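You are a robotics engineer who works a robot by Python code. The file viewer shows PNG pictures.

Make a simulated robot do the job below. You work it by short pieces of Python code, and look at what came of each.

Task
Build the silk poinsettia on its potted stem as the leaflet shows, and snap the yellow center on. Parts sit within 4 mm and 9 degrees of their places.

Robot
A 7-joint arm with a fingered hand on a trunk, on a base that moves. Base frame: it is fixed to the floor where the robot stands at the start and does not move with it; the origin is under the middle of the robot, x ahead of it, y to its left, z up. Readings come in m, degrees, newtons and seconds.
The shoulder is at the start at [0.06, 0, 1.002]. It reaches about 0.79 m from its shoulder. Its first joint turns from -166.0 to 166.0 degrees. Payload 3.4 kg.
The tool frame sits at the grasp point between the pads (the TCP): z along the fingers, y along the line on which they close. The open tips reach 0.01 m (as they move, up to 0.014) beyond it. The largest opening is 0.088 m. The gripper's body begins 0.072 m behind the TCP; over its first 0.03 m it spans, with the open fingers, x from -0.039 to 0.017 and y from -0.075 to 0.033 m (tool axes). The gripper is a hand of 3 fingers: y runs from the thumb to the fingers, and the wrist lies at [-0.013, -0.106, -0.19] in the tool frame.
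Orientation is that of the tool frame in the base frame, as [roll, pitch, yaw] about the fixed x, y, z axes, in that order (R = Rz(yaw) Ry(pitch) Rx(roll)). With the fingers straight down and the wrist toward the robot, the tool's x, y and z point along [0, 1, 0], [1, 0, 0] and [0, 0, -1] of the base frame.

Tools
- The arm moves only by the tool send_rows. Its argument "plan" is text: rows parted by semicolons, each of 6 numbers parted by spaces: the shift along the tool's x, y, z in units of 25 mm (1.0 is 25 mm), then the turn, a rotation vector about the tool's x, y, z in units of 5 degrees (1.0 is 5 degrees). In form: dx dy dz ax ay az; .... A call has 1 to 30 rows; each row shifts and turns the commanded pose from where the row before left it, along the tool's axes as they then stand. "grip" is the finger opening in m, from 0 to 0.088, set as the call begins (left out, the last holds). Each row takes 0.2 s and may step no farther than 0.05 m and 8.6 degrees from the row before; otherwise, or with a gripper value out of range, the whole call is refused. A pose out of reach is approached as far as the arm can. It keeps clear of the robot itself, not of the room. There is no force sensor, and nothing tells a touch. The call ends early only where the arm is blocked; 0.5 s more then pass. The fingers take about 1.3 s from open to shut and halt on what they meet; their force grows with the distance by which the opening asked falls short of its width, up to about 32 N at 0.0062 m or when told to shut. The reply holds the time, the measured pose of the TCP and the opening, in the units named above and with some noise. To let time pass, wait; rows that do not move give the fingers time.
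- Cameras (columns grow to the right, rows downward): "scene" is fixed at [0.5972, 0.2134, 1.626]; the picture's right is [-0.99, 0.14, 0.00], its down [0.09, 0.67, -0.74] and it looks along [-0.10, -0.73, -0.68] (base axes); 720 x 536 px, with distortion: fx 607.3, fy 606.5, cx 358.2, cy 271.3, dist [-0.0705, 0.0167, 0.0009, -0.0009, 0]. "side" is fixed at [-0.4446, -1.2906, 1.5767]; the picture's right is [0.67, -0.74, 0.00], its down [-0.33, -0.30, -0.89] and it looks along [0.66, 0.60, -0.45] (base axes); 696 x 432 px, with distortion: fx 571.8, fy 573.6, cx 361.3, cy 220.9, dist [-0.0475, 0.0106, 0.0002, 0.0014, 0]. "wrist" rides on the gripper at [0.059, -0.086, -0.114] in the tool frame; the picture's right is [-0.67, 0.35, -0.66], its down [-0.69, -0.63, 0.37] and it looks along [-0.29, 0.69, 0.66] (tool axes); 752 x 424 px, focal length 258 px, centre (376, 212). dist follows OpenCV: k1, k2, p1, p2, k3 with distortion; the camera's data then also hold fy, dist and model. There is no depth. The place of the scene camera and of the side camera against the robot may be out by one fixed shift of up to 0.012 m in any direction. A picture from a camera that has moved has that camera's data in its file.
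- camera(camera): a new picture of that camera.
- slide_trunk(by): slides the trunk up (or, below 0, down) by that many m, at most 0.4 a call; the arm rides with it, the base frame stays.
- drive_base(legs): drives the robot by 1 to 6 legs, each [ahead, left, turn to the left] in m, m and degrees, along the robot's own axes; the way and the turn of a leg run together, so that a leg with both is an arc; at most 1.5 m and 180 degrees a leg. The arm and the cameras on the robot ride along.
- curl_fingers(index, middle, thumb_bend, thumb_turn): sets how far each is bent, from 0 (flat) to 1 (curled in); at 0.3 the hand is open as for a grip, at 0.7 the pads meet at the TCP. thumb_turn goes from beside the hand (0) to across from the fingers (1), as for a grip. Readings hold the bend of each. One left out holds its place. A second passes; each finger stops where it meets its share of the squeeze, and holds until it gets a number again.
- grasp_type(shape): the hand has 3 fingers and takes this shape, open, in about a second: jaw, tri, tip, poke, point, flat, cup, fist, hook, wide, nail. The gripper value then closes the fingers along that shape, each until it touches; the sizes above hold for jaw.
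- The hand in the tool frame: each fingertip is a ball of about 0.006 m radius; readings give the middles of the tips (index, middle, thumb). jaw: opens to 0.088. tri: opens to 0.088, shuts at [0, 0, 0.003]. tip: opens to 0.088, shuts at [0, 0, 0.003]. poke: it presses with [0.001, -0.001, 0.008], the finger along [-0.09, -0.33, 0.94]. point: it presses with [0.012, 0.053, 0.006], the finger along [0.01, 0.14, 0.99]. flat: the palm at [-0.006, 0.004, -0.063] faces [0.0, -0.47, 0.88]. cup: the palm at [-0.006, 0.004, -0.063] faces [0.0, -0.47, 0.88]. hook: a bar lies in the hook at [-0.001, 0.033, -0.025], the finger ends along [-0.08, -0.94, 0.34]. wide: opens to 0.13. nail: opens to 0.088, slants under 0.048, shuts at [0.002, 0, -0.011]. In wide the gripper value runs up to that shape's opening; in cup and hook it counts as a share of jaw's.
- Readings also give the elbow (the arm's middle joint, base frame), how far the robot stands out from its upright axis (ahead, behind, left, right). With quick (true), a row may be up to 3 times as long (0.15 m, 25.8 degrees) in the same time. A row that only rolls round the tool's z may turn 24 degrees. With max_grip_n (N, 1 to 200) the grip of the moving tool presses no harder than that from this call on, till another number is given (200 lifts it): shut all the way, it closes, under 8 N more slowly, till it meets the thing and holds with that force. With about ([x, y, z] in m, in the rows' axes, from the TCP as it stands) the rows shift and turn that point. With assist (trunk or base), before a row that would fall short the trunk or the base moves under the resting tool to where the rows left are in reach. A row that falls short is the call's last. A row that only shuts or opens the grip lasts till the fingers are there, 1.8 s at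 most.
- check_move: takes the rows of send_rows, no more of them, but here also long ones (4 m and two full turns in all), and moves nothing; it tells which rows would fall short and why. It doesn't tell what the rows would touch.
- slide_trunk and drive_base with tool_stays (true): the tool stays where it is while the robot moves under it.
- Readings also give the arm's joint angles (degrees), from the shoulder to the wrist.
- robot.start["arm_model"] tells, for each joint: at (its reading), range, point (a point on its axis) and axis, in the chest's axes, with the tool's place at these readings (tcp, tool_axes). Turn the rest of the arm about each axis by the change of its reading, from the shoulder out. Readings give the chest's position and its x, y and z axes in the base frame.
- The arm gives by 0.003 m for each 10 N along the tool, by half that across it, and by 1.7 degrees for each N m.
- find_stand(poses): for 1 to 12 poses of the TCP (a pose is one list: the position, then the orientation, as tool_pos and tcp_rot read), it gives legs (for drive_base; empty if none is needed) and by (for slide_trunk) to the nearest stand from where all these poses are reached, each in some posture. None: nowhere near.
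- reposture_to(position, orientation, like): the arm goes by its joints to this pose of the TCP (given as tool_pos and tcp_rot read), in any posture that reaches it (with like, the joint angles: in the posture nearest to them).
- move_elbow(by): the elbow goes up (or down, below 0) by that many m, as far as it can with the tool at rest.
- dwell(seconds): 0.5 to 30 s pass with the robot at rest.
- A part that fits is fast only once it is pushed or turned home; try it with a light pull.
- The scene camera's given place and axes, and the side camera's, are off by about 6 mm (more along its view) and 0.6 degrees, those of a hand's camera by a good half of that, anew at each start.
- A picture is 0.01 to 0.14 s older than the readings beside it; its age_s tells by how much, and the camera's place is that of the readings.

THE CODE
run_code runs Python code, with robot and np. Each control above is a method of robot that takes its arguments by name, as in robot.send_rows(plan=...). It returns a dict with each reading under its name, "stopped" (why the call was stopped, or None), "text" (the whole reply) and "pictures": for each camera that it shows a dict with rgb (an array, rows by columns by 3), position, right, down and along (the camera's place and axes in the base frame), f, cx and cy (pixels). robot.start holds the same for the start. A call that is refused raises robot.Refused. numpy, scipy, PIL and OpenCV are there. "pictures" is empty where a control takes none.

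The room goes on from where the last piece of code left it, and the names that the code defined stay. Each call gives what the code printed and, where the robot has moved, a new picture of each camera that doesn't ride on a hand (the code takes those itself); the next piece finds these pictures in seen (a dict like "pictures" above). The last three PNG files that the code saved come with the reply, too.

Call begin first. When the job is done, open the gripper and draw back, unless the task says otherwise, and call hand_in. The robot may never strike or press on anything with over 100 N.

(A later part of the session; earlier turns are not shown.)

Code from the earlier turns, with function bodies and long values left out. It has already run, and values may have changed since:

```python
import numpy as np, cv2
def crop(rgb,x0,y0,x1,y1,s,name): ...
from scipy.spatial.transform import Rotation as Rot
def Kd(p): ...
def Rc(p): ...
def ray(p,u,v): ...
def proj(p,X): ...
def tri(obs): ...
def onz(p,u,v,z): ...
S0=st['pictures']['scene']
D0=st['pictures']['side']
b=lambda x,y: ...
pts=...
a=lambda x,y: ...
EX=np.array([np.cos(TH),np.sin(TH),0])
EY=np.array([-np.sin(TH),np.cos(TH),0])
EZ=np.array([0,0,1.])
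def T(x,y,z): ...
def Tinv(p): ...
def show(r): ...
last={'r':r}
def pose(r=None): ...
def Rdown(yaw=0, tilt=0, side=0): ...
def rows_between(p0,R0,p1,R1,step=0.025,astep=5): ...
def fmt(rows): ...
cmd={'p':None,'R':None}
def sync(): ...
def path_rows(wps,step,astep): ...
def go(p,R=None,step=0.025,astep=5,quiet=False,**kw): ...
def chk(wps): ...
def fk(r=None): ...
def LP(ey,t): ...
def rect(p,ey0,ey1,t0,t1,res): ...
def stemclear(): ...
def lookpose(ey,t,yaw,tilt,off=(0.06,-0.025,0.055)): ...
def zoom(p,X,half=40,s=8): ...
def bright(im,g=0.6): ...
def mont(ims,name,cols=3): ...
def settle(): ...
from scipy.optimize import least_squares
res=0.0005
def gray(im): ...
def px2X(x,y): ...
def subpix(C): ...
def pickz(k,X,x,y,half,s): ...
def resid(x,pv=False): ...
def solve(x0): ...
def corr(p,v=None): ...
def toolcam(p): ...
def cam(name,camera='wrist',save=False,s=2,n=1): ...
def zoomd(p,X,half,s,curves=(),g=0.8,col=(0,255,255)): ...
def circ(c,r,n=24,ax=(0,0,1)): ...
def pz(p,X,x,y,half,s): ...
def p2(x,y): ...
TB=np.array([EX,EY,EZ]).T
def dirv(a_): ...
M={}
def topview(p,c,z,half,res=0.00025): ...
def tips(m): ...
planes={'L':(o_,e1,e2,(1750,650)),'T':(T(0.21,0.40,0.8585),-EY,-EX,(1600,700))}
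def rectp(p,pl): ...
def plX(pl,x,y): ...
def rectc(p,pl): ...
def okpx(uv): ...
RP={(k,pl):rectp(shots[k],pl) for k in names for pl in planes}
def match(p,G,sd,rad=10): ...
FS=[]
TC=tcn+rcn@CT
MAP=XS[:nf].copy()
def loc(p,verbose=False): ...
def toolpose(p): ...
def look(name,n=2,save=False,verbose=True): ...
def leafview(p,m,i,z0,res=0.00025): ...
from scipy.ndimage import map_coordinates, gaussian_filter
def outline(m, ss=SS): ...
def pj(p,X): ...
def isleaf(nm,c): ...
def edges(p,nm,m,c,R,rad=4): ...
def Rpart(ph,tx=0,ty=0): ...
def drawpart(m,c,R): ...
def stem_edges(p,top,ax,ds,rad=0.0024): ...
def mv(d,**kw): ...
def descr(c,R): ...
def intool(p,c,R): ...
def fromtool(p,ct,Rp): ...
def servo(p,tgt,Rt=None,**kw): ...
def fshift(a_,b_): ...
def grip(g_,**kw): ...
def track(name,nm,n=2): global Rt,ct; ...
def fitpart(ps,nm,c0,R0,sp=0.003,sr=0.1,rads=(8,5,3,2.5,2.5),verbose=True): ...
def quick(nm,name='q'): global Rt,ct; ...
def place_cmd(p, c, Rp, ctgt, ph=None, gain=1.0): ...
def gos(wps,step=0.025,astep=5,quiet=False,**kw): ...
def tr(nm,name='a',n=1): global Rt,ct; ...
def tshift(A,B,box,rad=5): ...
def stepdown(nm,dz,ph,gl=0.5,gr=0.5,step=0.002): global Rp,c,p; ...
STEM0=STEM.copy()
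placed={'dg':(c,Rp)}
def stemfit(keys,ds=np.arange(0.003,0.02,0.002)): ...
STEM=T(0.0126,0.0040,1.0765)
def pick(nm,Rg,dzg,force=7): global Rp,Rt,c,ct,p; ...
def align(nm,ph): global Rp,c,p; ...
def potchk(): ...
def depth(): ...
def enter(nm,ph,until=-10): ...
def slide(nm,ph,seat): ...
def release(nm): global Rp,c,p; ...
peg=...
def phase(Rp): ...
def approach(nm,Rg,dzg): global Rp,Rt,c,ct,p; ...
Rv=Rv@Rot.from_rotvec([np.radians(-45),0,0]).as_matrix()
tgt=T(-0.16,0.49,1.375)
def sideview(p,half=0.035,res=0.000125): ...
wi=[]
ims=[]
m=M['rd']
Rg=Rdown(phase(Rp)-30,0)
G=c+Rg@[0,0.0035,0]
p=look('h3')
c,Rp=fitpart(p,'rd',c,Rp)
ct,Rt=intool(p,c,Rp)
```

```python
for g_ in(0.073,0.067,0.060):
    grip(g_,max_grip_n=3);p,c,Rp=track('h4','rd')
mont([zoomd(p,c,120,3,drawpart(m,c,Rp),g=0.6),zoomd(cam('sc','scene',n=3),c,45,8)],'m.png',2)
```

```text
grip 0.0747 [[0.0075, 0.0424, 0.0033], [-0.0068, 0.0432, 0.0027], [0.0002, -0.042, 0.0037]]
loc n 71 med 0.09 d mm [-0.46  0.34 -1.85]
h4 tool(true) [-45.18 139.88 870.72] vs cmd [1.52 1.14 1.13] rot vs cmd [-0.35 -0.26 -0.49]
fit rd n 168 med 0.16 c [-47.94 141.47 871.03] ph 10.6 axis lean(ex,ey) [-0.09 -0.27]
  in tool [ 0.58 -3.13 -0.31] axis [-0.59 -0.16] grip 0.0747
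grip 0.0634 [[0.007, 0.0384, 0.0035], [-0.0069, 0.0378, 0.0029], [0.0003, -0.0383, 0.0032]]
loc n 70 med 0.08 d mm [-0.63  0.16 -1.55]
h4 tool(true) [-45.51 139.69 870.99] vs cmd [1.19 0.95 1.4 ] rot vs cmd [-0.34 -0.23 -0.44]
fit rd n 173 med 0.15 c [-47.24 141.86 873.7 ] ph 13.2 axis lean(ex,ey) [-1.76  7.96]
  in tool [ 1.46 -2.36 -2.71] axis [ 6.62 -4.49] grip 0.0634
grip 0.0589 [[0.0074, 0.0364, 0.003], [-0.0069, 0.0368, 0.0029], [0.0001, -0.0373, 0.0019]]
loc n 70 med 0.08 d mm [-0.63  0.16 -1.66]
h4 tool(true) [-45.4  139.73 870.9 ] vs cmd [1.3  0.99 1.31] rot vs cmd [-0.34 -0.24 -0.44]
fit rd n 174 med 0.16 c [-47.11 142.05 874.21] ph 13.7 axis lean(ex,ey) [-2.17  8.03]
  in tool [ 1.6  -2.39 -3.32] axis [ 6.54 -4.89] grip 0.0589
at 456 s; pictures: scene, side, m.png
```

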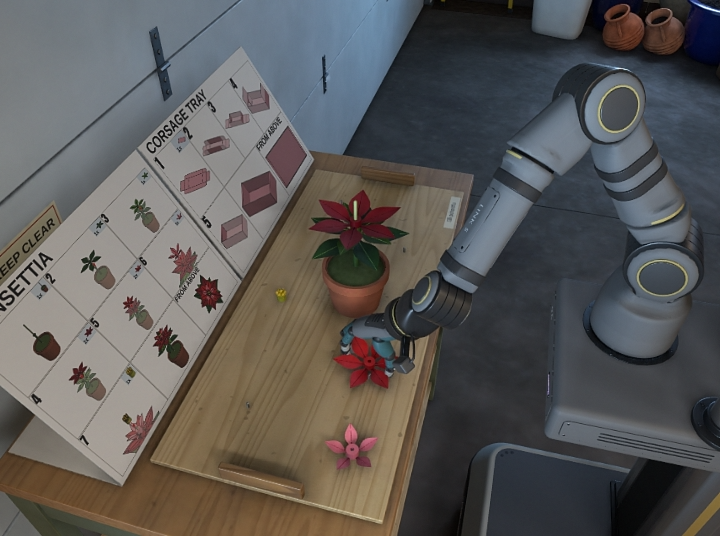

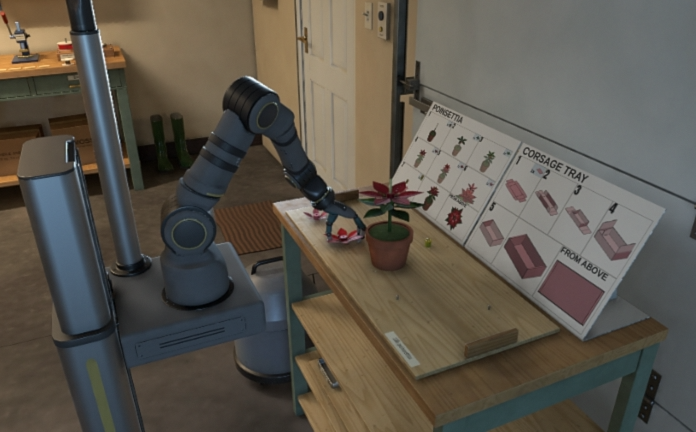

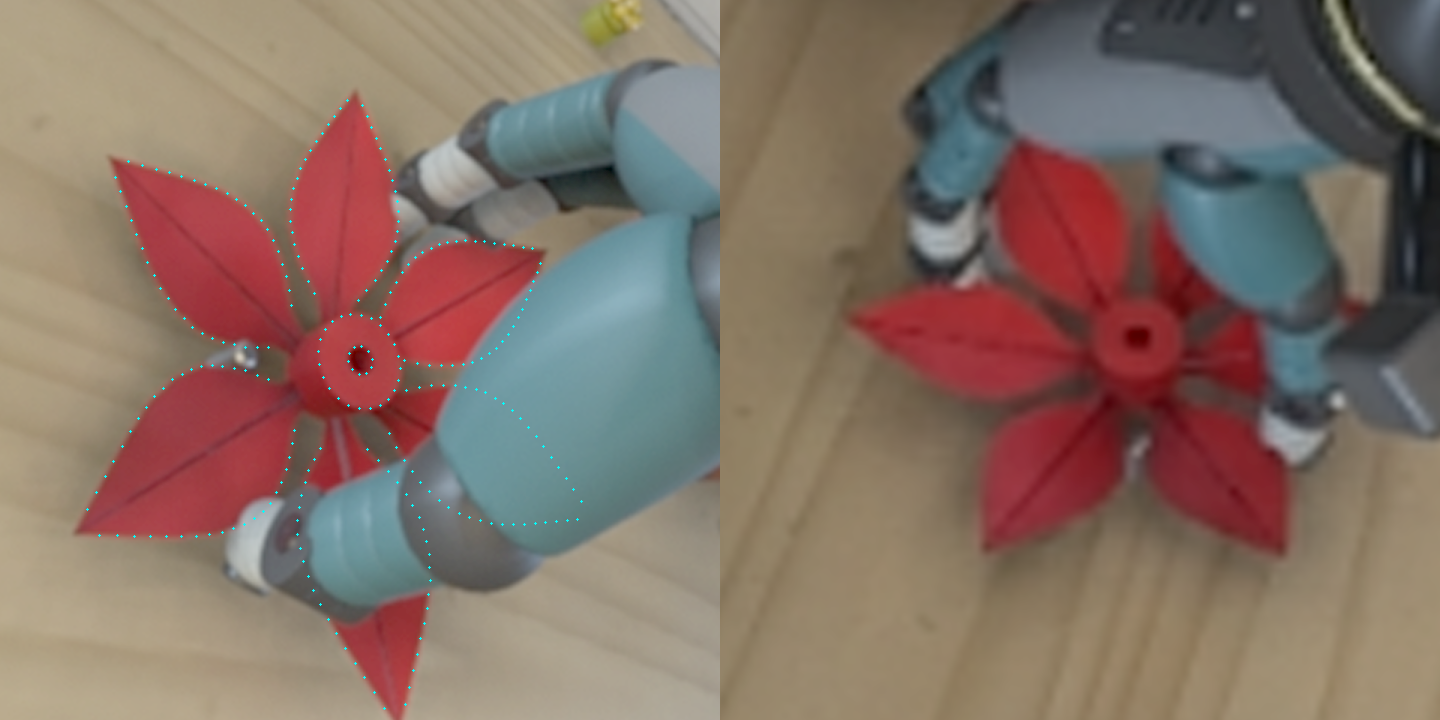

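```python
def pegrel():
    d=Rp.T@(peg-c);return 'peg r %.1f ang %.1f z %.1f'%(np.hypot(d[0],d[1])*1000,np.degrees(np.arctan2(d[1],d[0])),d[2]*1000)
print(pegrel())
for i in range(2):
    d=peg-c;d[2]=0;d/=np.linalg.norm(d)
    go(cmd['p']+d*0.004,None,step=0.001,quiet=True);settle();p,c,Rp=track('k1','rd');print(pegrel())
mv([0,0,0.004],step=0.001,quiet=True);settle();p,c,Rp=track('k1','rd');print(pegrel())
mont([zoomd(p,c,120,3,drawpart(m,c,Rp),g=0.6),zoomd(p,peg,30,12,g=0.7)],'m.png',2)
```

```text
peg r 22.9 ang 91.0 z -1.9
loc n 70 med 0.08 d mm [-0.86 -0.35 -0.13]
k1 tool(true) [-46.05 143.88 870.15] vs cmd [1.66 1.28 0.56] rot vs cmd [-0.34 -0.18 -0.4 ]
fit rd n 173 med 0.15 c [-48.34 146.22 873.7 ] ph 13.6 axis lean(ex,ey) [-2.01  9.2 ]
  in tool [ 1.43 -2.95 -3.55] axis [ 7.69 -5.18] grip 0.0588
peg r 18.5 ang 90.5 z -1.7
loc n 70 med 0.07 d mm [-0.33 -0.64 -0.61]
k1 tool(true) [-47.43 147.3  870.43] vs cmd [1.26 0.82 0.84] rot vs cmd [-0.35 -0.22 -0.45]
fit rd n 173 med 0.14 c [-49.23 149.57 874.27] ph 13.1 axis lean(ex,ey) [-2.    9.12]
  in tool [ 1.52 -2.46 -3.84] axis [ 7.62 -5.11] grip 0.0587
peg r 15.2 ang 90.9 z -2.8
loc n 71 med 0.09 d mm [ 0.22 -0.47 -0.57]
k1 tool(true) [-47.49 147.9  875.12] vs cmd [1.2  1.42 1.53] rot vs cmd [-0.34 -0.19 -0.43]
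fit rd n 172 med 0.15 c [-49.42 150.8  879.12] ph 12.5 axis lean(ex,ey) [-0.64 14.53]
  in tool [ 2.08 -2.8  -4.  ] axis [13.18 -5.65] grip 0.0585
peg r 15.4 ang 90.0 z -6.5
at 461 s; pictures: scene, side, m.png
```

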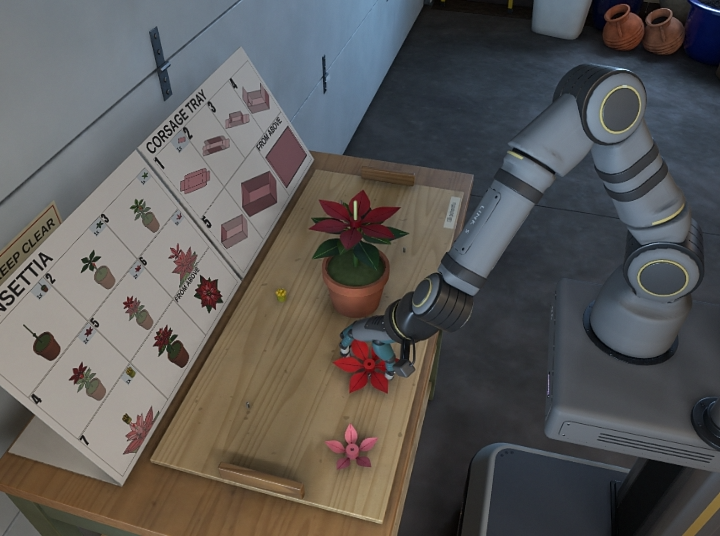

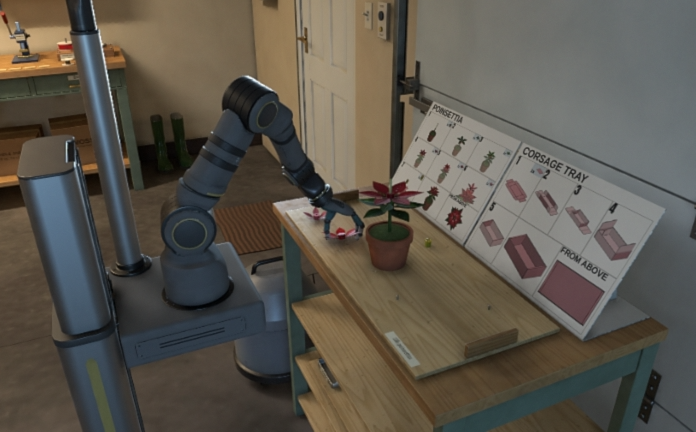

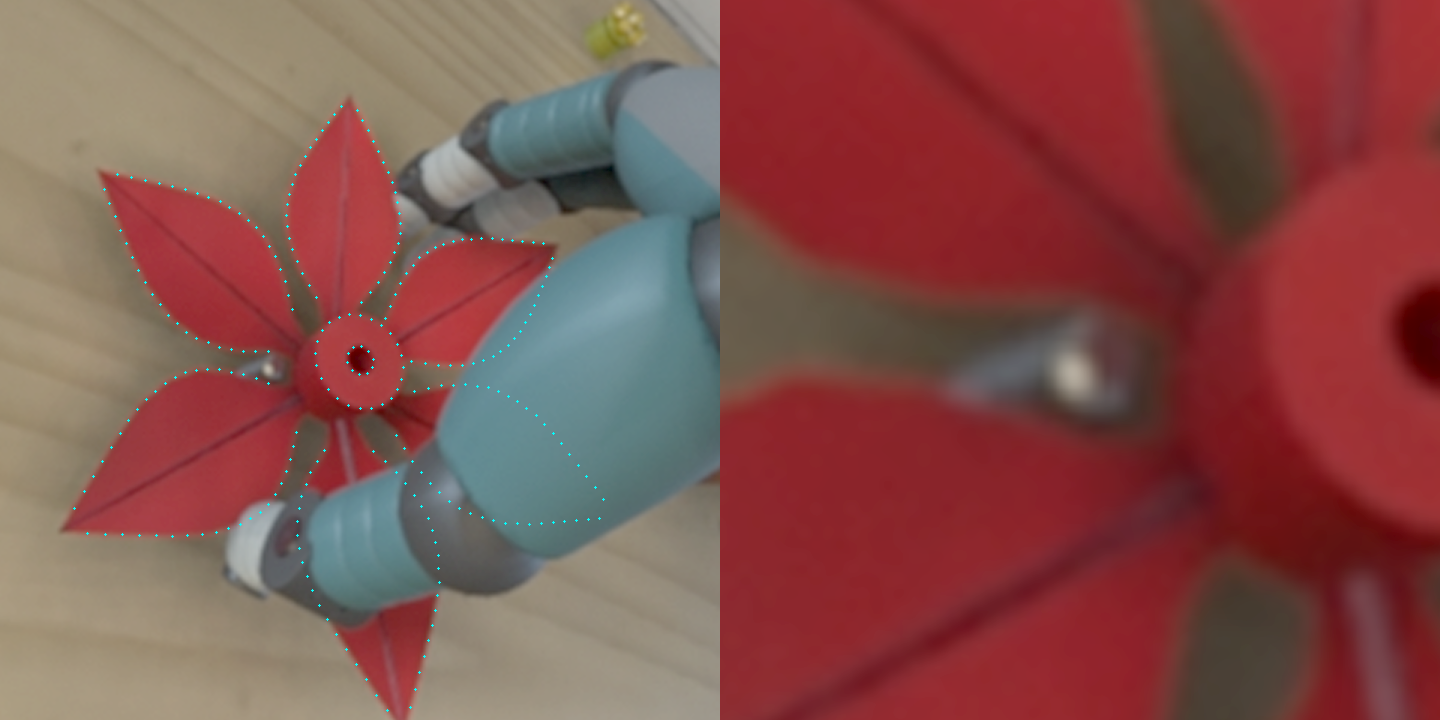

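```python
for i in range(3):
    mv([0,0,0.003],step=0.001,quiet=True);settle();p,c,Rp=track('k1','rd');print(pegrel())
for i in range(6):
    settle();quick('rd')
mont([zoomd(p,c,120,3,drawpart(m,c,Rp),g=0.6),zoomd(cam('sd','side',n=3),c,45,8)],'m.png',2)
```

```text
loc n 70 med 0.07 d mm [-0.04  0.41 -0.14]
k1 tool(true) [-46.74 147.58 878.08] vs cmd [1.95 1.1  1.49] rot vs cmd [-0.35 -0.19 -0.43]
fit rd n 173 med 0.15 c [-48.91 150.57 881.8 ] ph 12.3 axis lean(ex,ey) [ 0.36 16.35]
  in tool [ 2.08 -3.05 -3.72] axis [15.22 -5.29] grip 0.0585
peg r 16.7 ang 90.2 z -8.6
loc n 67 med 0.08 d mm [-0.    0.46  0.05]
k1 tool(true) [-46.88 147.46 881.15] vs cmd [1.81 0.97 1.56] rot vs cmd [-0.34 -0.18 -0.45]
fit rd n 174 med 0.17 c [-48.43 150.4  885.31] ph 12.5 axis lean(ex,ey) [-1.62 12.81]
  in tool [ 2.23 -2.46 -4.17] axis [11.22 -6.01] grip 0.0584
peg r 17.2 ang 93.3 z -12.8
loc n 69 med 0.07 d mm [-0.73  0.79  0.85]
k1 tool(true) [-47.02 147.86 884.09] vs cmd [1.68 1.37 1.5 ] rot vs cmd [-0.36 -0.19 -0.47]
fit rd n 174 med 0.18 c [-48.55 150.79 888.25] ph 12.5 axis lean(ex,ey) [-1.65 12.8 ]
  in tool [ 2.23 -2.44 -4.16] axis [11.19 -6.02] grip 0.0584
peg r 17.5 ang 93.0 z -15.8
466.2 in tool [ 2.23 -2.44 -4.16] axis [11.22 -6.01] yaw 31.89 grip 0.0584 [0.42, 0.43, 0.44, 0.99]
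466.7 in tool [ 2.22 -2.42 -4.14] axis [11.26 -6.02] yaw 31.87 grip 0.0584 [0.42, 0.43, 0.44, 0.99]
467.2 in tool [ 2.22 -2.41 -4.13] axis [11.23 -6.03] yaw 31.87 grip 0.0584 [0.42, 0.43, 0.44, 0.99]
467.7 in tool [ 2.22 -2.38 -4.11] axis [11.25 -6.02] yaw 31.87 grip 0.0584 [0.42, 0.43, 0.44, 0.99]
468.2 in tool [ 2.22 -2.37 -4.1 ] axis [11.26 -6.02] yaw 31.86 grip 0.0584 [0.42, 0.43, 0.44, 0.99]
468.7 in tool [ 2.22 -2.38 -4.11] axis [11.24 -6.01] yaw 31.85 grip 0.0584 [0.42, 0.43, 0.44, 0.99]
at 469 s; pictures: scene, side, m.png
```

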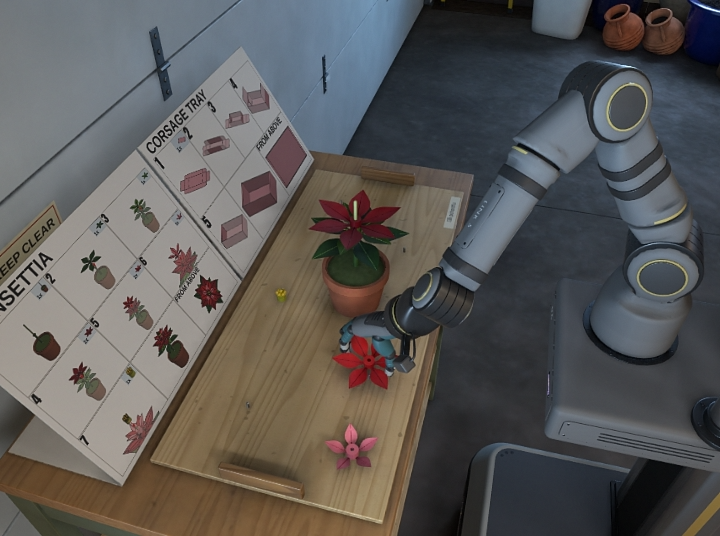

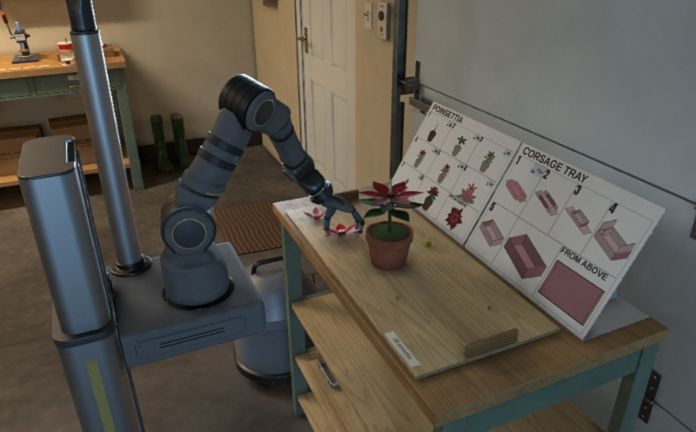

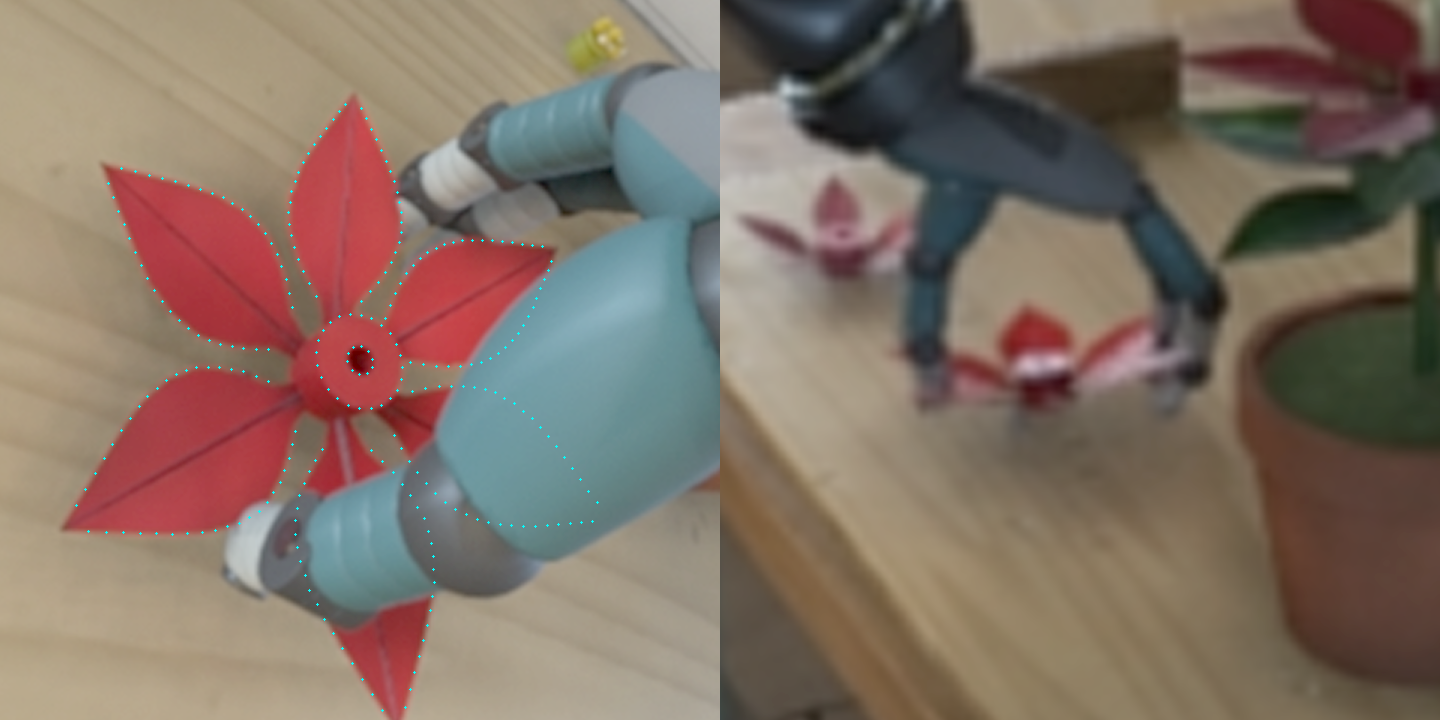

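```python
dR=Rpart(9.5)@Rp.T;Rn=dR@cmd['R']
wps=[(T(-0.06,0.19,0.93),None),(T(-0.06,0.19,1.13),Rn),(STEM+EZ*0.048,Rn)]
chk(wps)
go(*wps[0],step=0.008);quick('rd');go(*wps[1],step=0.012,astep=2);quick('rd');go(*wps[2],step=0.012);settle()
SC0=cam('sc0','scene',n=4);SD0=cam('sd0','side',n=4)
align('rd',9.5)
mont([zoomd(p,c,100,3,drawpart(M['rd'],c,Rp)+[circ(STEM,0.0025,12)],g=0.6),zoomd(cam('sc','scene',n=3),c,50,6),zoomd(cam('sd','side',n=3),c,50,6)],'m.png',3)
```

```text
every row is in reach
fingertips at the last pose, as now bent (base frame): [[0.539, -0.556, 1.122], [0.528, -0.566, 1.119], [0.481, -0.509, 1.129]]
at [-0.059   0.191   0.9308] err mm [1.  1.  0.8] grip 0.0584 j [4.9, 22.6, 47.4, 116.8, -70.4, 50.3, 106.7]
471.2 in tool [ 2.17 -2.26 -4.08] axis [11.13 -6.17] yaw 31.87 grip 0.0584 [0.42, 0.43, 0.44, 0.99]
at [-0.0588  0.1899  1.132 ] err mm [ 1.2 -0.1  2. ] grip 0.0583 j [24.0, -3.3, 53.8, 98.8, -18.6, 57.1, 63.6]
475.8 in tool [ 2.11 -2.21 -4.11] axis [10.93 -6.23] yaw 31.76 grip 0.0583 [0.42, 0.43, 0.44, 0.99]
at [0.014  0.005  1.1281] err mm [1.4 1.  3.6] grip 0.0583 j [34.2, 2.8, 34.2, 94.8, -5.2, 50.3, 28.2]
t 480.3 bottom-stem [-0.72  4.91 41.99] ph 9.2 lean [-0.5 -0.8] | in tool [ 2.18 -2.25 -4.19] [10.4 -6.3] | vs cmd [0.3 2.9 2.2] 0.0583
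t 482.5 bottom-stem [ 1.99 -0.88 13.78] ph 9.2 lean [-0.1  0.2] | in tool [ 2.29 -2.3  -4.32] [10.8 -6.3] | vs cmd [2.3 2.  2.9] 0.0583
t 484.2 bottom-stem [ 0.2  -0.77  5.55] ph 9.7 lean [-0.1  0.3] | in tool [ 2.35 -2.36 -4.39] [10.9 -6.3] | vs cmd [2.5 1.2 2.4] 0.0583
t 485.4 bottom-stem [-0.16  0.05  3.02] ph 9.7 lean [-0.1 -0.2] | in tool [ 2.29 -2.2  -4.32] [10.8 -6.3] | vs cmd [2.2 1.4 2.5] 0.0583
at 485 s; pictures: scene, side, m.png
```

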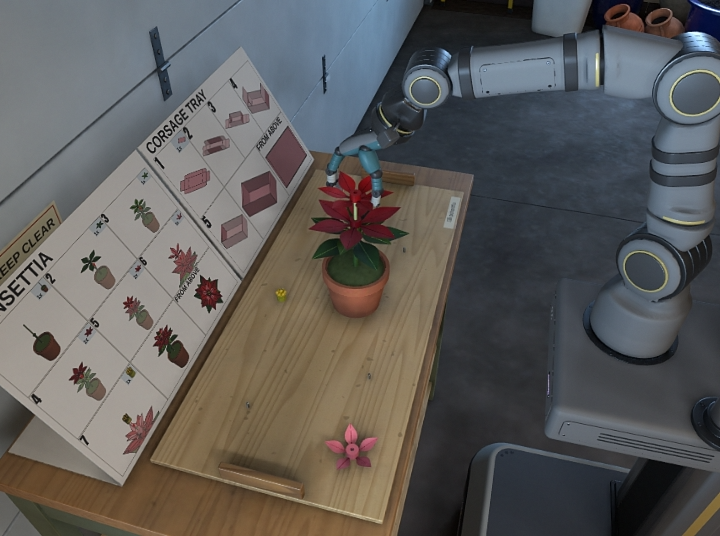

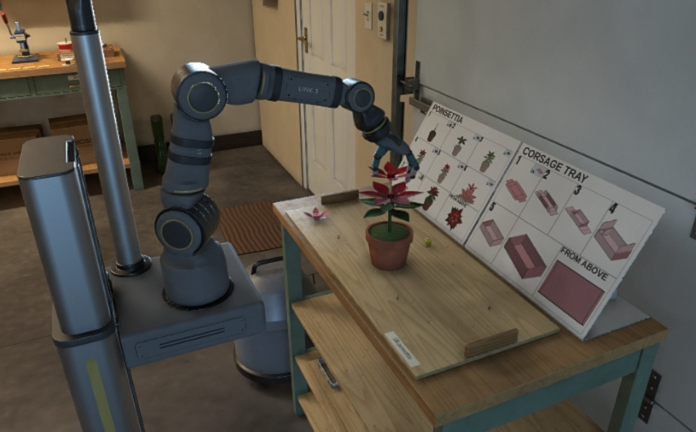

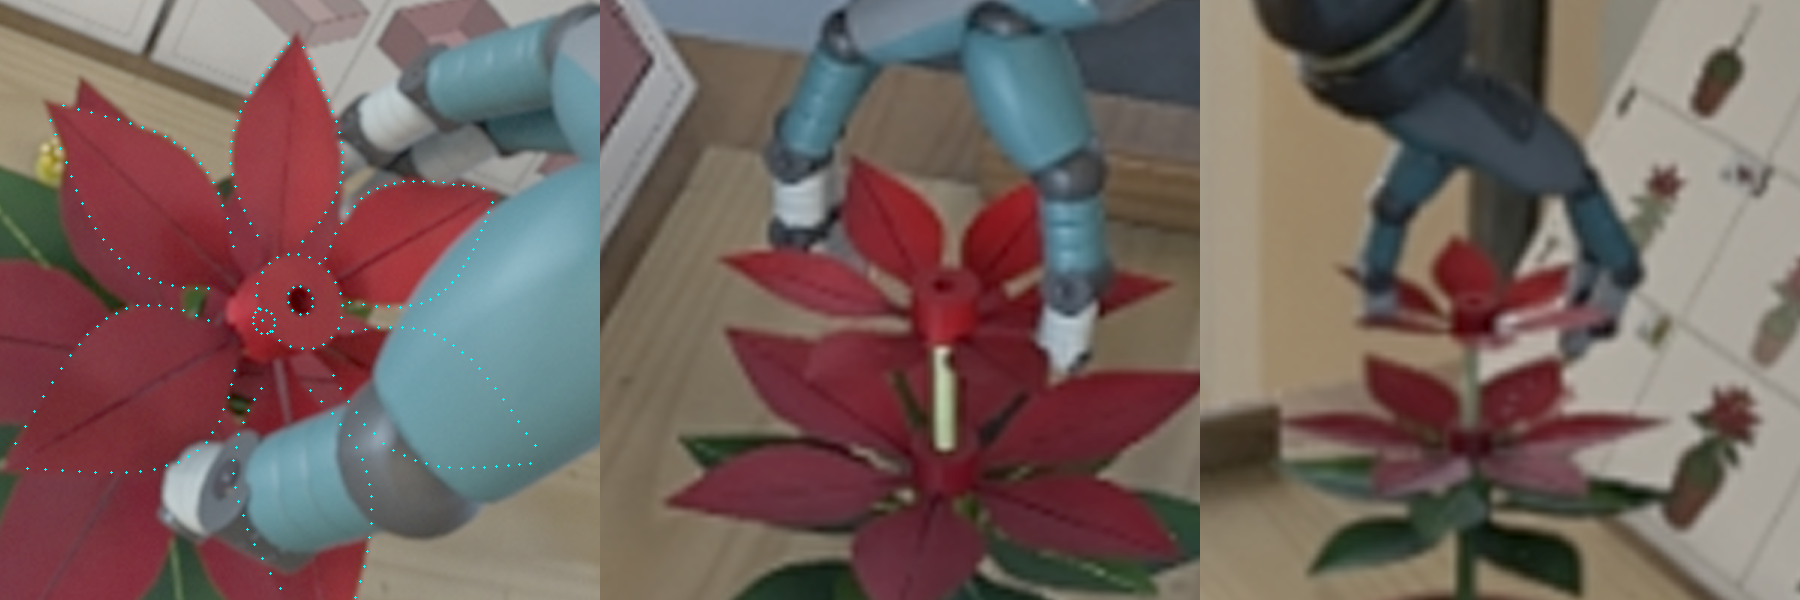

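```python
ok=enter('rd',9.5)
def fclear(nm):
    t,R=toolpose(p);cc,RR=placed[nm];mm=M[nm];out=[]
    for ft in last['r']['fingertips']:
        x=RR.T@(t+R@np.array(ft)-cc);r_=np.hypot(x[0],x[1]);zl=mm['z0']+(mm['dz']-mm['z0'])*(r_-0.009)/(mm['R']-0.009)+0.0028
        out.append(x[2]-0.007-zl)
    return np.round(np.array(out)*1000,1)
if ok:
    print(fclear('dr'))
    ok=slide('rd',9.5,-24);print(fclear('dr'))
```

```text
t 486.8 bottom-stem [-0.46  0.71  1.54] ph 9.4 lean [ 0.1 -0.6] | in tool [ 2.4  -2.51 -4.61] [10.2 -6.2] | vs cmd [2.  1.9 2.2] 0.0583
    pot px: body [ 0.01 -0.01  1.  ] side [-0.01 -0.01  1.  ]
t 487.9 bottom-stem [-0.24  0.04  0.19] ph 9.4 lean [0.  0.3] | in tool [ 2.38 -2.1  -4.33] [10.6 -6.3] | vs cmd [1.6 1.8 2.7] 0.0583
    pot px: body [ 0. -0.  1.] side [-0.01 -0.02  1.  ]
t 489.3 bottom-stem [ 0.15 -0.39 -1.08] ph 9.5 lean [-0.7 -1.3] | in tool [ 2.53 -2.38 -4.88] [ 8.9 -6.4] | vs cmd [1.9 1.  2.3] 0.0583
    pot px: body [-0.   -0.01  1.  ] side [-0.01 -0.04  1.  ]
t 490.4 bottom-stem [ 0.22  0.03 -0.6 ] ph 10.1 lean [-4.2  1.4] | in tool [ 3.24 -3.45 -6.81] [  9.6 -10.9] | vs cmd [1.8 1.  2.1] 0.0618
    pot px: body [ 0.01 -0.    1.  ] side [-0.01 -0.01  1.  ]
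pushed up
at 491 s; pictures: scene, side
```

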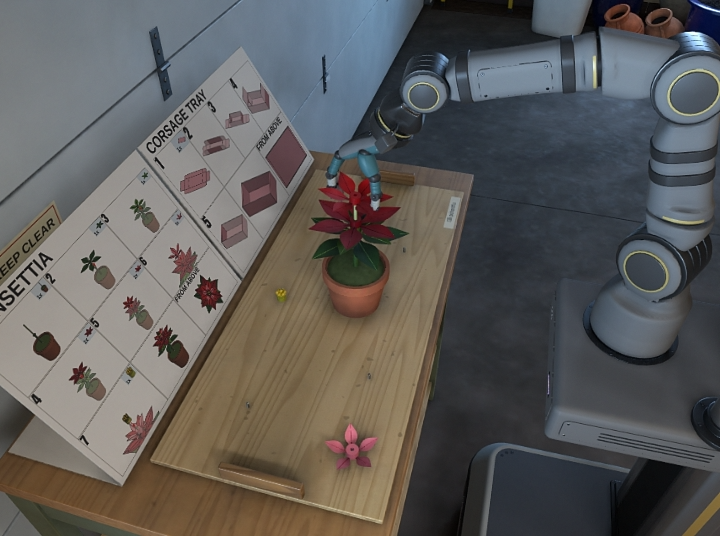

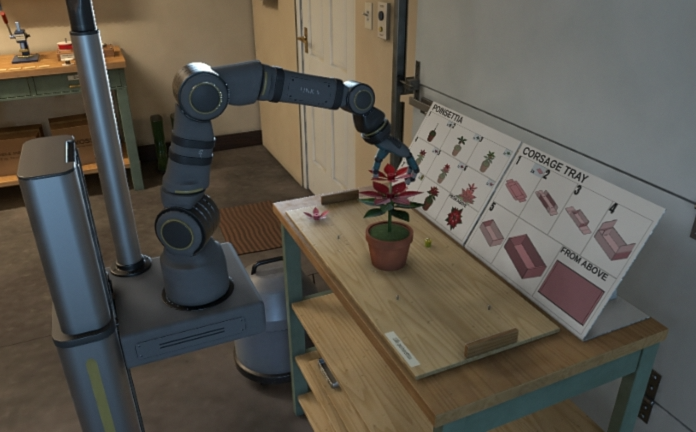

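```python
p,c,Rp=tr('rd',n=3);print(last['r']['fingertips'])
sc=cam('sc','scene',n=4);sd=cam('sd','side',n=4)
mont([zoomd(p,c,100,4,drawpart(M['rd'],c,Rp)+[circ(STEM,0.0025,12)],g=0.6),zoomd(p,c,25,16,[circ(c,0.009,24,Rp[:,2]),circ(c-Rp[:,2]*0.013,0.009,24,Rp[:,2]),circ(c,0.0027,12,Rp[:,2])],g=0.6),zoomd(sc,c,40,10),zoomd(sd,c,40,10)],'m.png',2)
```

```text
t 490.4 bottom-stem [ 0.21  0.09 -0.48] ph 10.1 lean [-4.2  1.4] | in tool [ 3.26 -3.5  -6.84] [  9.6 -10.9] | vs cmd [1.8 1.  2.2] 0.0618
[[0.0073, 0.0356, 0.0033], [-0.008, 0.0359, 0.0033], [-0.001, -0.0368, 0.0032]]
at 491 s; pictures: m.png
```

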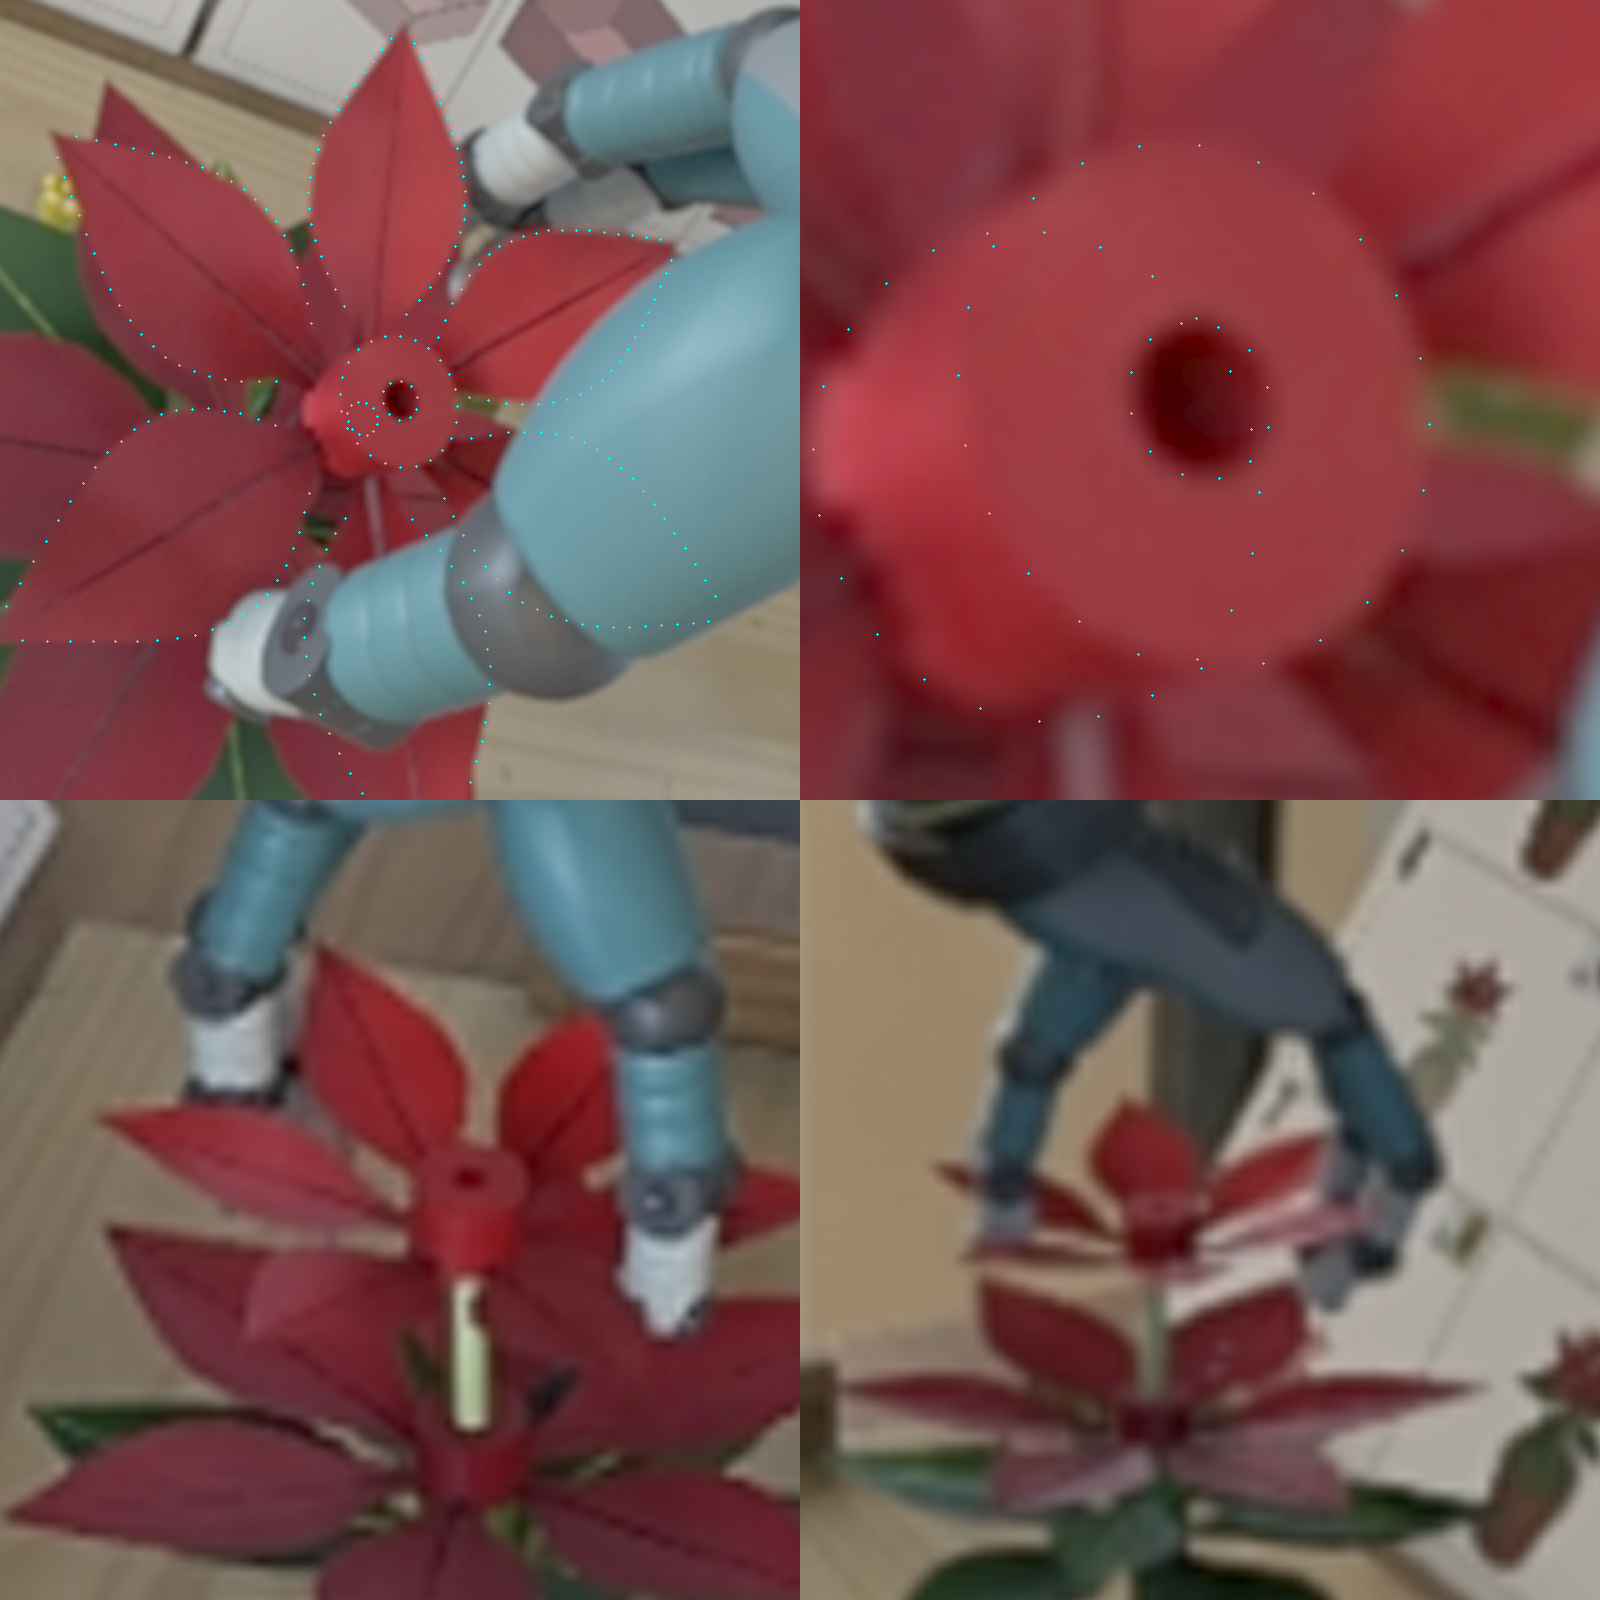

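```python
STEM=T(0.01275,0.00345,1.0765)
mv([0,0,0.003],step=0.001,quiet=True);settle();p,c,Rp=tr('rd',n=2)
go(*place_cmd(p,c,Rp,STEM+EZ*0.0155,9.5),step=0.001,astep=1,quiet=True);settle();p,c,Rp=tr('rd',n=2)
stepdown('rd',0.0008,9.5,gl=0.7,gr=0.8)
stepdown('rd',0.0008,9.5,gl=0.7,gr=0.8)
sc=cam('sc','scene',n=4);sd=cam('sd','side',n=4)
mont([zoomd(sc,c-EZ*0.015,25,16),zoomd(sd,c-EZ*0.015,25,16)],'m.png',2)
```

```text
t 492.3 bottom-stem [ 0.33 -0.06  1.73] ph 9.7 lean [-3.2  1.6] | in tool [ 2.88 -2.13 -6.83] [ 10.2 -10. ] | vs cmd [1.2 1.2 1.6] 0.0575
t 494.2 bottom-stem [0.39 0.48 2.59] ph 9.0 lean [-0.6  0.3] | in tool [ 3.37 -2.35 -6.41] [ 10.1 -10.5] | vs cmd [1.5 1.1 2. ] 0.0605
t 495.3 bottom-stem [0.28 0.13 1.11] ph 9.6 lean [-0.7 -0.2] | in tool [ 3.3  -2.25 -6.12] [  9.7 -11.1] | vs cmd [1.5 1.1 1.7] 0.0614
    pot px: body [ 0. -0.  1.] side [-0.02 -0.01  1.  ]
t 496.7 bottom-stem [0.76 0.64 1.12] ph 9.6 lean [-0.3 -0. ] | in tool [ 3.36 -2.35 -6.23] [  9.6 -11.2] | vs cmd [2.2 1.6 2.3] 0.0614
    pot px: body [ 0.02 -0.01  1.  ] side [-0.02 -0.01  1.  ]
at 497 s; pictures: scene, side, m.png
```

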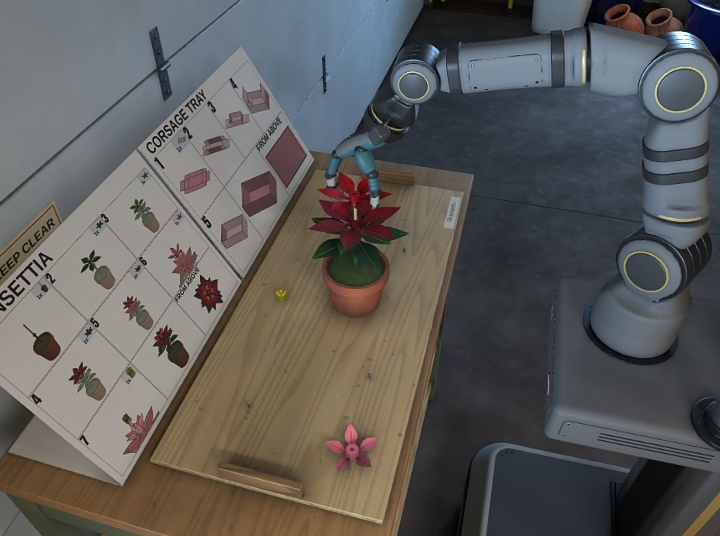

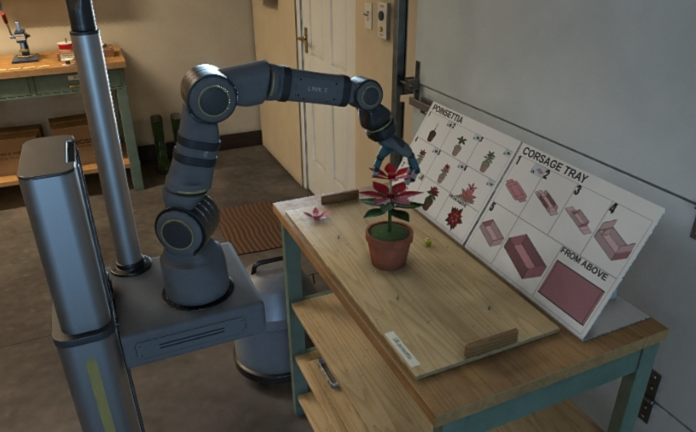

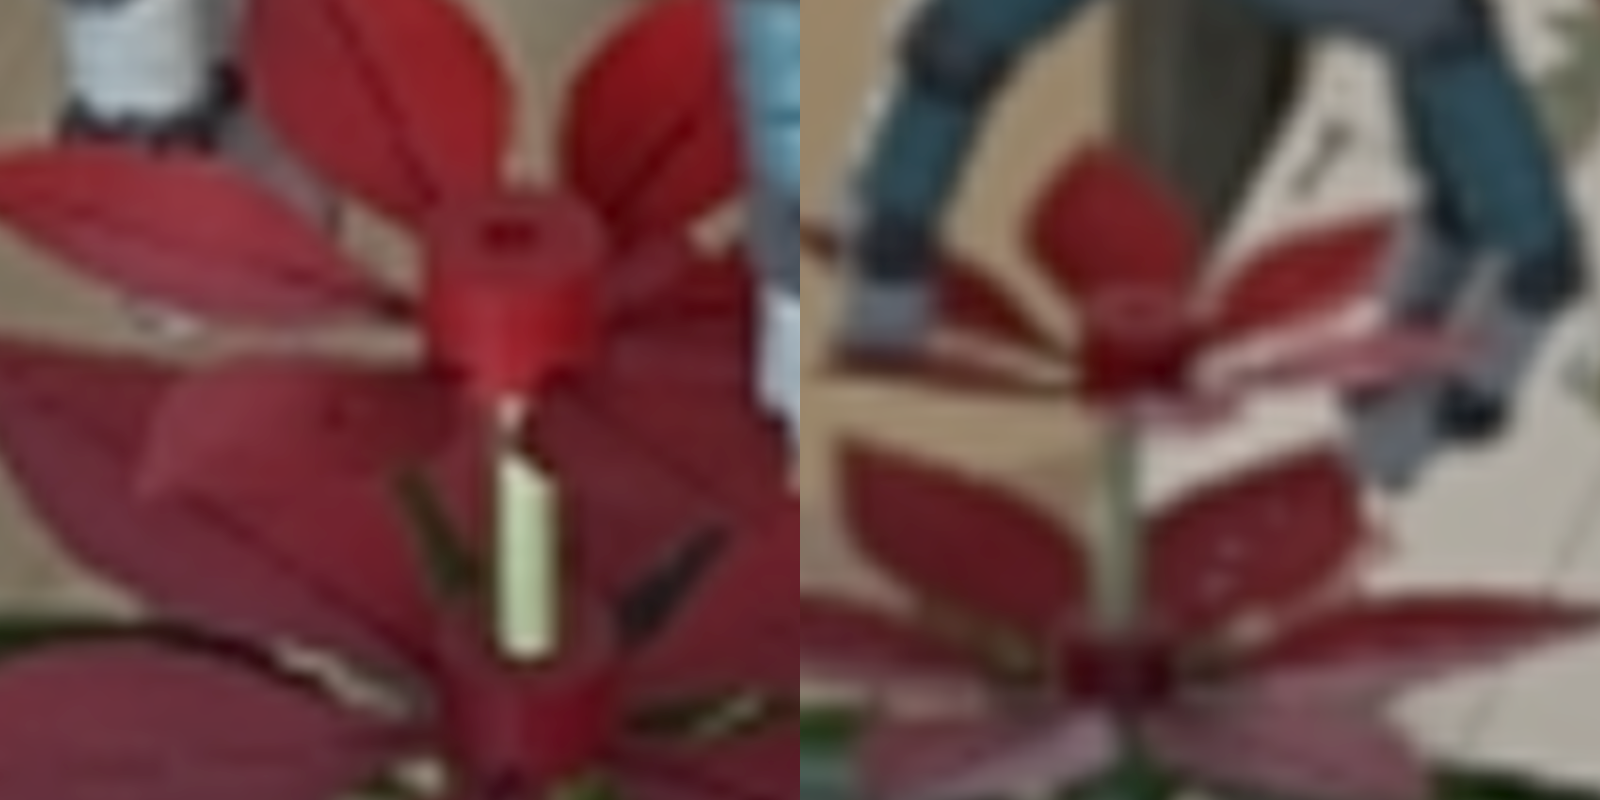

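```python
def rectd(p,pl,blur=1.8):
    o,e1,e2,(w,h)=planes[pl];xs,ys=np.meshgrid(np.arange(0,w+10,10),np.arange(0,h+10,10))
    uv=proj(p,(o+xs[...,None]*e1*res+ys[...,None]*e2*res).reshape(-1,3)).reshape(*xs.shape,2)
    X_,Y_=np.meshgrid(np.arange(w)/10,np.arange(h)/10)
    u=map_coordinates(uv[...,0],[Y_,X_],order=1).astype(np.float32);v=map_coordinates(uv[...,1],[Y_,X_],order=1).astype(np.float32)
    return cv2.GaussianBlur(cv2.remap(gray(p['rgb']),u,v,cv2.INTER_CUBIC),(0,0),blur)
def setcam(p,o,R):
    q=dict(p);q.update(position=o,right=R[:,0],down=R[:,1],along=R[:,2]);return q
def calfix(p,extra,rad,thr):
    G={pl:rectd(p,pl) for pl in planes};X=[];U=[]
    for i,(pl,ref,x,y) in enumerate(FS):
        if min(x,y)<20+rad or x>planes[pl][3][0]-22-rad or y>planes[pl][3][1]-22-rad: continue
        tp=cv2.GaussianBlur(RP[ref,pl][y-30:y+31,x-30:x+31],(0,0),2.5)[10:-10,10:-10]
        m_=subpix(cv2.matchTemplate(G[pl][y-20-rad:y+21+rad,x-20-rad:x+21+rad],tp,cv2.TM_CCOEFF_NORMED))
        if m_ and m_[2]>thr: X.append(MAP[i]);U.append(proj(p,plX(pl,x+m_[0]-rad,y+m_[1]-rad))[0])
    n=len(X);X=np.array(X+[e[0] for e in extra]);U=np.array(U+[e[1] for e in extra]);W=np.r_[np.ones(n),np.ones(len(extra))*2]
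    def un(x): return setcam(p,p['position']+x[:3]*0.001,Rc(p)@Rot.from_rotvec(x[3:]*0.001).as_matrix())
    s=least_squares(lambda x:np.r_[((proj(un(x),X)-U)*W[:,None]).ravel(),x*0.02],np.zeros(6),loss='cauchy',f_scale=0.4 if rad<15 else 1.5)
    print(n,'med',np.median(abs(s.fun)).round(2),s.x.round(1),s.fun[2*n:-6].round(1));return un(s.x)
M0={'dg':T(0.1107,0.2628,0.8714),'lg':T(-0.0426,-0.1463,0.8715),'dr':T(0.1169,-0.2612,0.8715),'rd':T(-0.05,0.1469,0.8715),'pk':T(-0.0622,0.298,0.8715)}
kk={'dg':'dgreen','lg':'lgreen','dr':'dred','rd':'red','pk':'pink'}
exS=[(M0[k],np.array([180+(pts[v][0][0]+.5)/3.5-.5,160+(pts[v][0][1]+.5)/3.5-.5])) for k,v in kk.items()]+[(STEM0,np.array([180+615.5/3.5-.5,160+145.5/3.5-.5]))]
exD=[(M0[k],np.array([270+(pts[v][1][0]+.5)/4-.5,90+(pts[v][1][1]+.5)/4-.5])) for k,v in kk.items()]+[(STEM0,np.array([270+483.5/4-.5,90+358.5/4-.5]))]
def pre(p,ex):
    def un(x): return setcam(p,p['position']+x[:3]*0.001,Rc(p)@Rot.from_rotvec(x[3:]*0.001).as_matrix())
    s=least_squares(lambda x:np.r_[(proj(un(x),np.array([e[0] for e in ex]))-[e[1] for e in ex]).ravel(),x*0.05],np.zeros(6));return un(s.x)
SCc=calfix(calfix(pre(S0,exS),exS,20,0.8),exS,8,0.85);SDc=calfix(calfix(pre(D0,exD),exD,20,0.75),exD,10,0.8)
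def fixcam(which,n=4):
    q=cam('fx',which,n=n);b_=SCc if which=='scene' else SDc;return setcam(q,b_['position'],Rc(b_))
sc=fixcam('scene');sd=fixcam('side')
axis=STEM-np.outer(np.arange(0,0.13,0.004),EZ)
DRp=(np.r_[STEM[:2],1.0425],Rpart(35.8))
mont([zoomd(q,STEM-EZ*0.01,55,7,drawpart(M['rd'],c,Rp)+[axis]+drawpart(M['dr'],*DRp)[:1]) for q in(sc,sd)],'m.png',2)
for q in(sc,sd):
    for nm_,(cc,RR) in(('dr',DRp),('rd',(c,Rp))):
        i,u,n=edges(q,nm_,M[nm_],cc,RR,2.5);X=cc+outline(M[nm_])[0][i]@RR.T;uv=pj(q,X)
        s=least_squares(lambda x:((uv+x-u)*n).sum(1),np.zeros(2),loss='cauchy',f_scale=0.3);print(nm_,len(i),'shift px',s.x.round(2),np.median(abs(s.fun)).round(2))
    print('px per mm ex,ey,z',[(pj(q,STEM+d*0.001)-pj(q,STEM))[0].round(3) for d in(EX,EY,EZ)])
```

```text
207 med 0.11 [ 3.7 -0.2  0.3  0.2  3.7 -2.5] [-0.4 -0.3 -0.6  1.4 -0.5 -0.  -0.2  1.   0.1 -0.4  0.3 -0.3]
199 med 0.1 [-0.1  0.3  0.3 -0.1 -0.1  0.1] [-0.4 -0.5 -0.7  1.3 -0.6 -0.1 -0.4  0.8 -0.1 -0.6  0.1 -0.3]
195 med 0.11 [  1.1  -3.2 -11.5   8.8  -1.8  -0.2] [-0.5  0.9 -0.8  0.1 -0.4  0.9 -0.4  4.7  0.4  3.1  0.6 -1.4]
192 med 0.08 [ 1.9 -0.6  2.2 -1.1 -1.2  2.5] [-0.4  1.3 -0.6  0.9 -0.2  1.4 -0.2  5.4  0.6  3.9  0.4 -0.6]
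dr 205 shift px [-0.19  0.18] 0.29
rd 170 shift px [-0.53  0.03] 0.22
px per mm ex,ey,z [array([-0.63 , -0.101]), array([-0.172,  0.376]), array([-0.002, -0.527])]
dr 117 shift px [-0.09  0.13] 0.31
rd 87 shift px [0.47 0.02] 0.44
px per mm ex,ey,z [array([ 0.391, -0.07 ]), array([-0.205, -0.154]), array([ 0.012, -0.41 ])]
at 497 s; pictures: m.png
```

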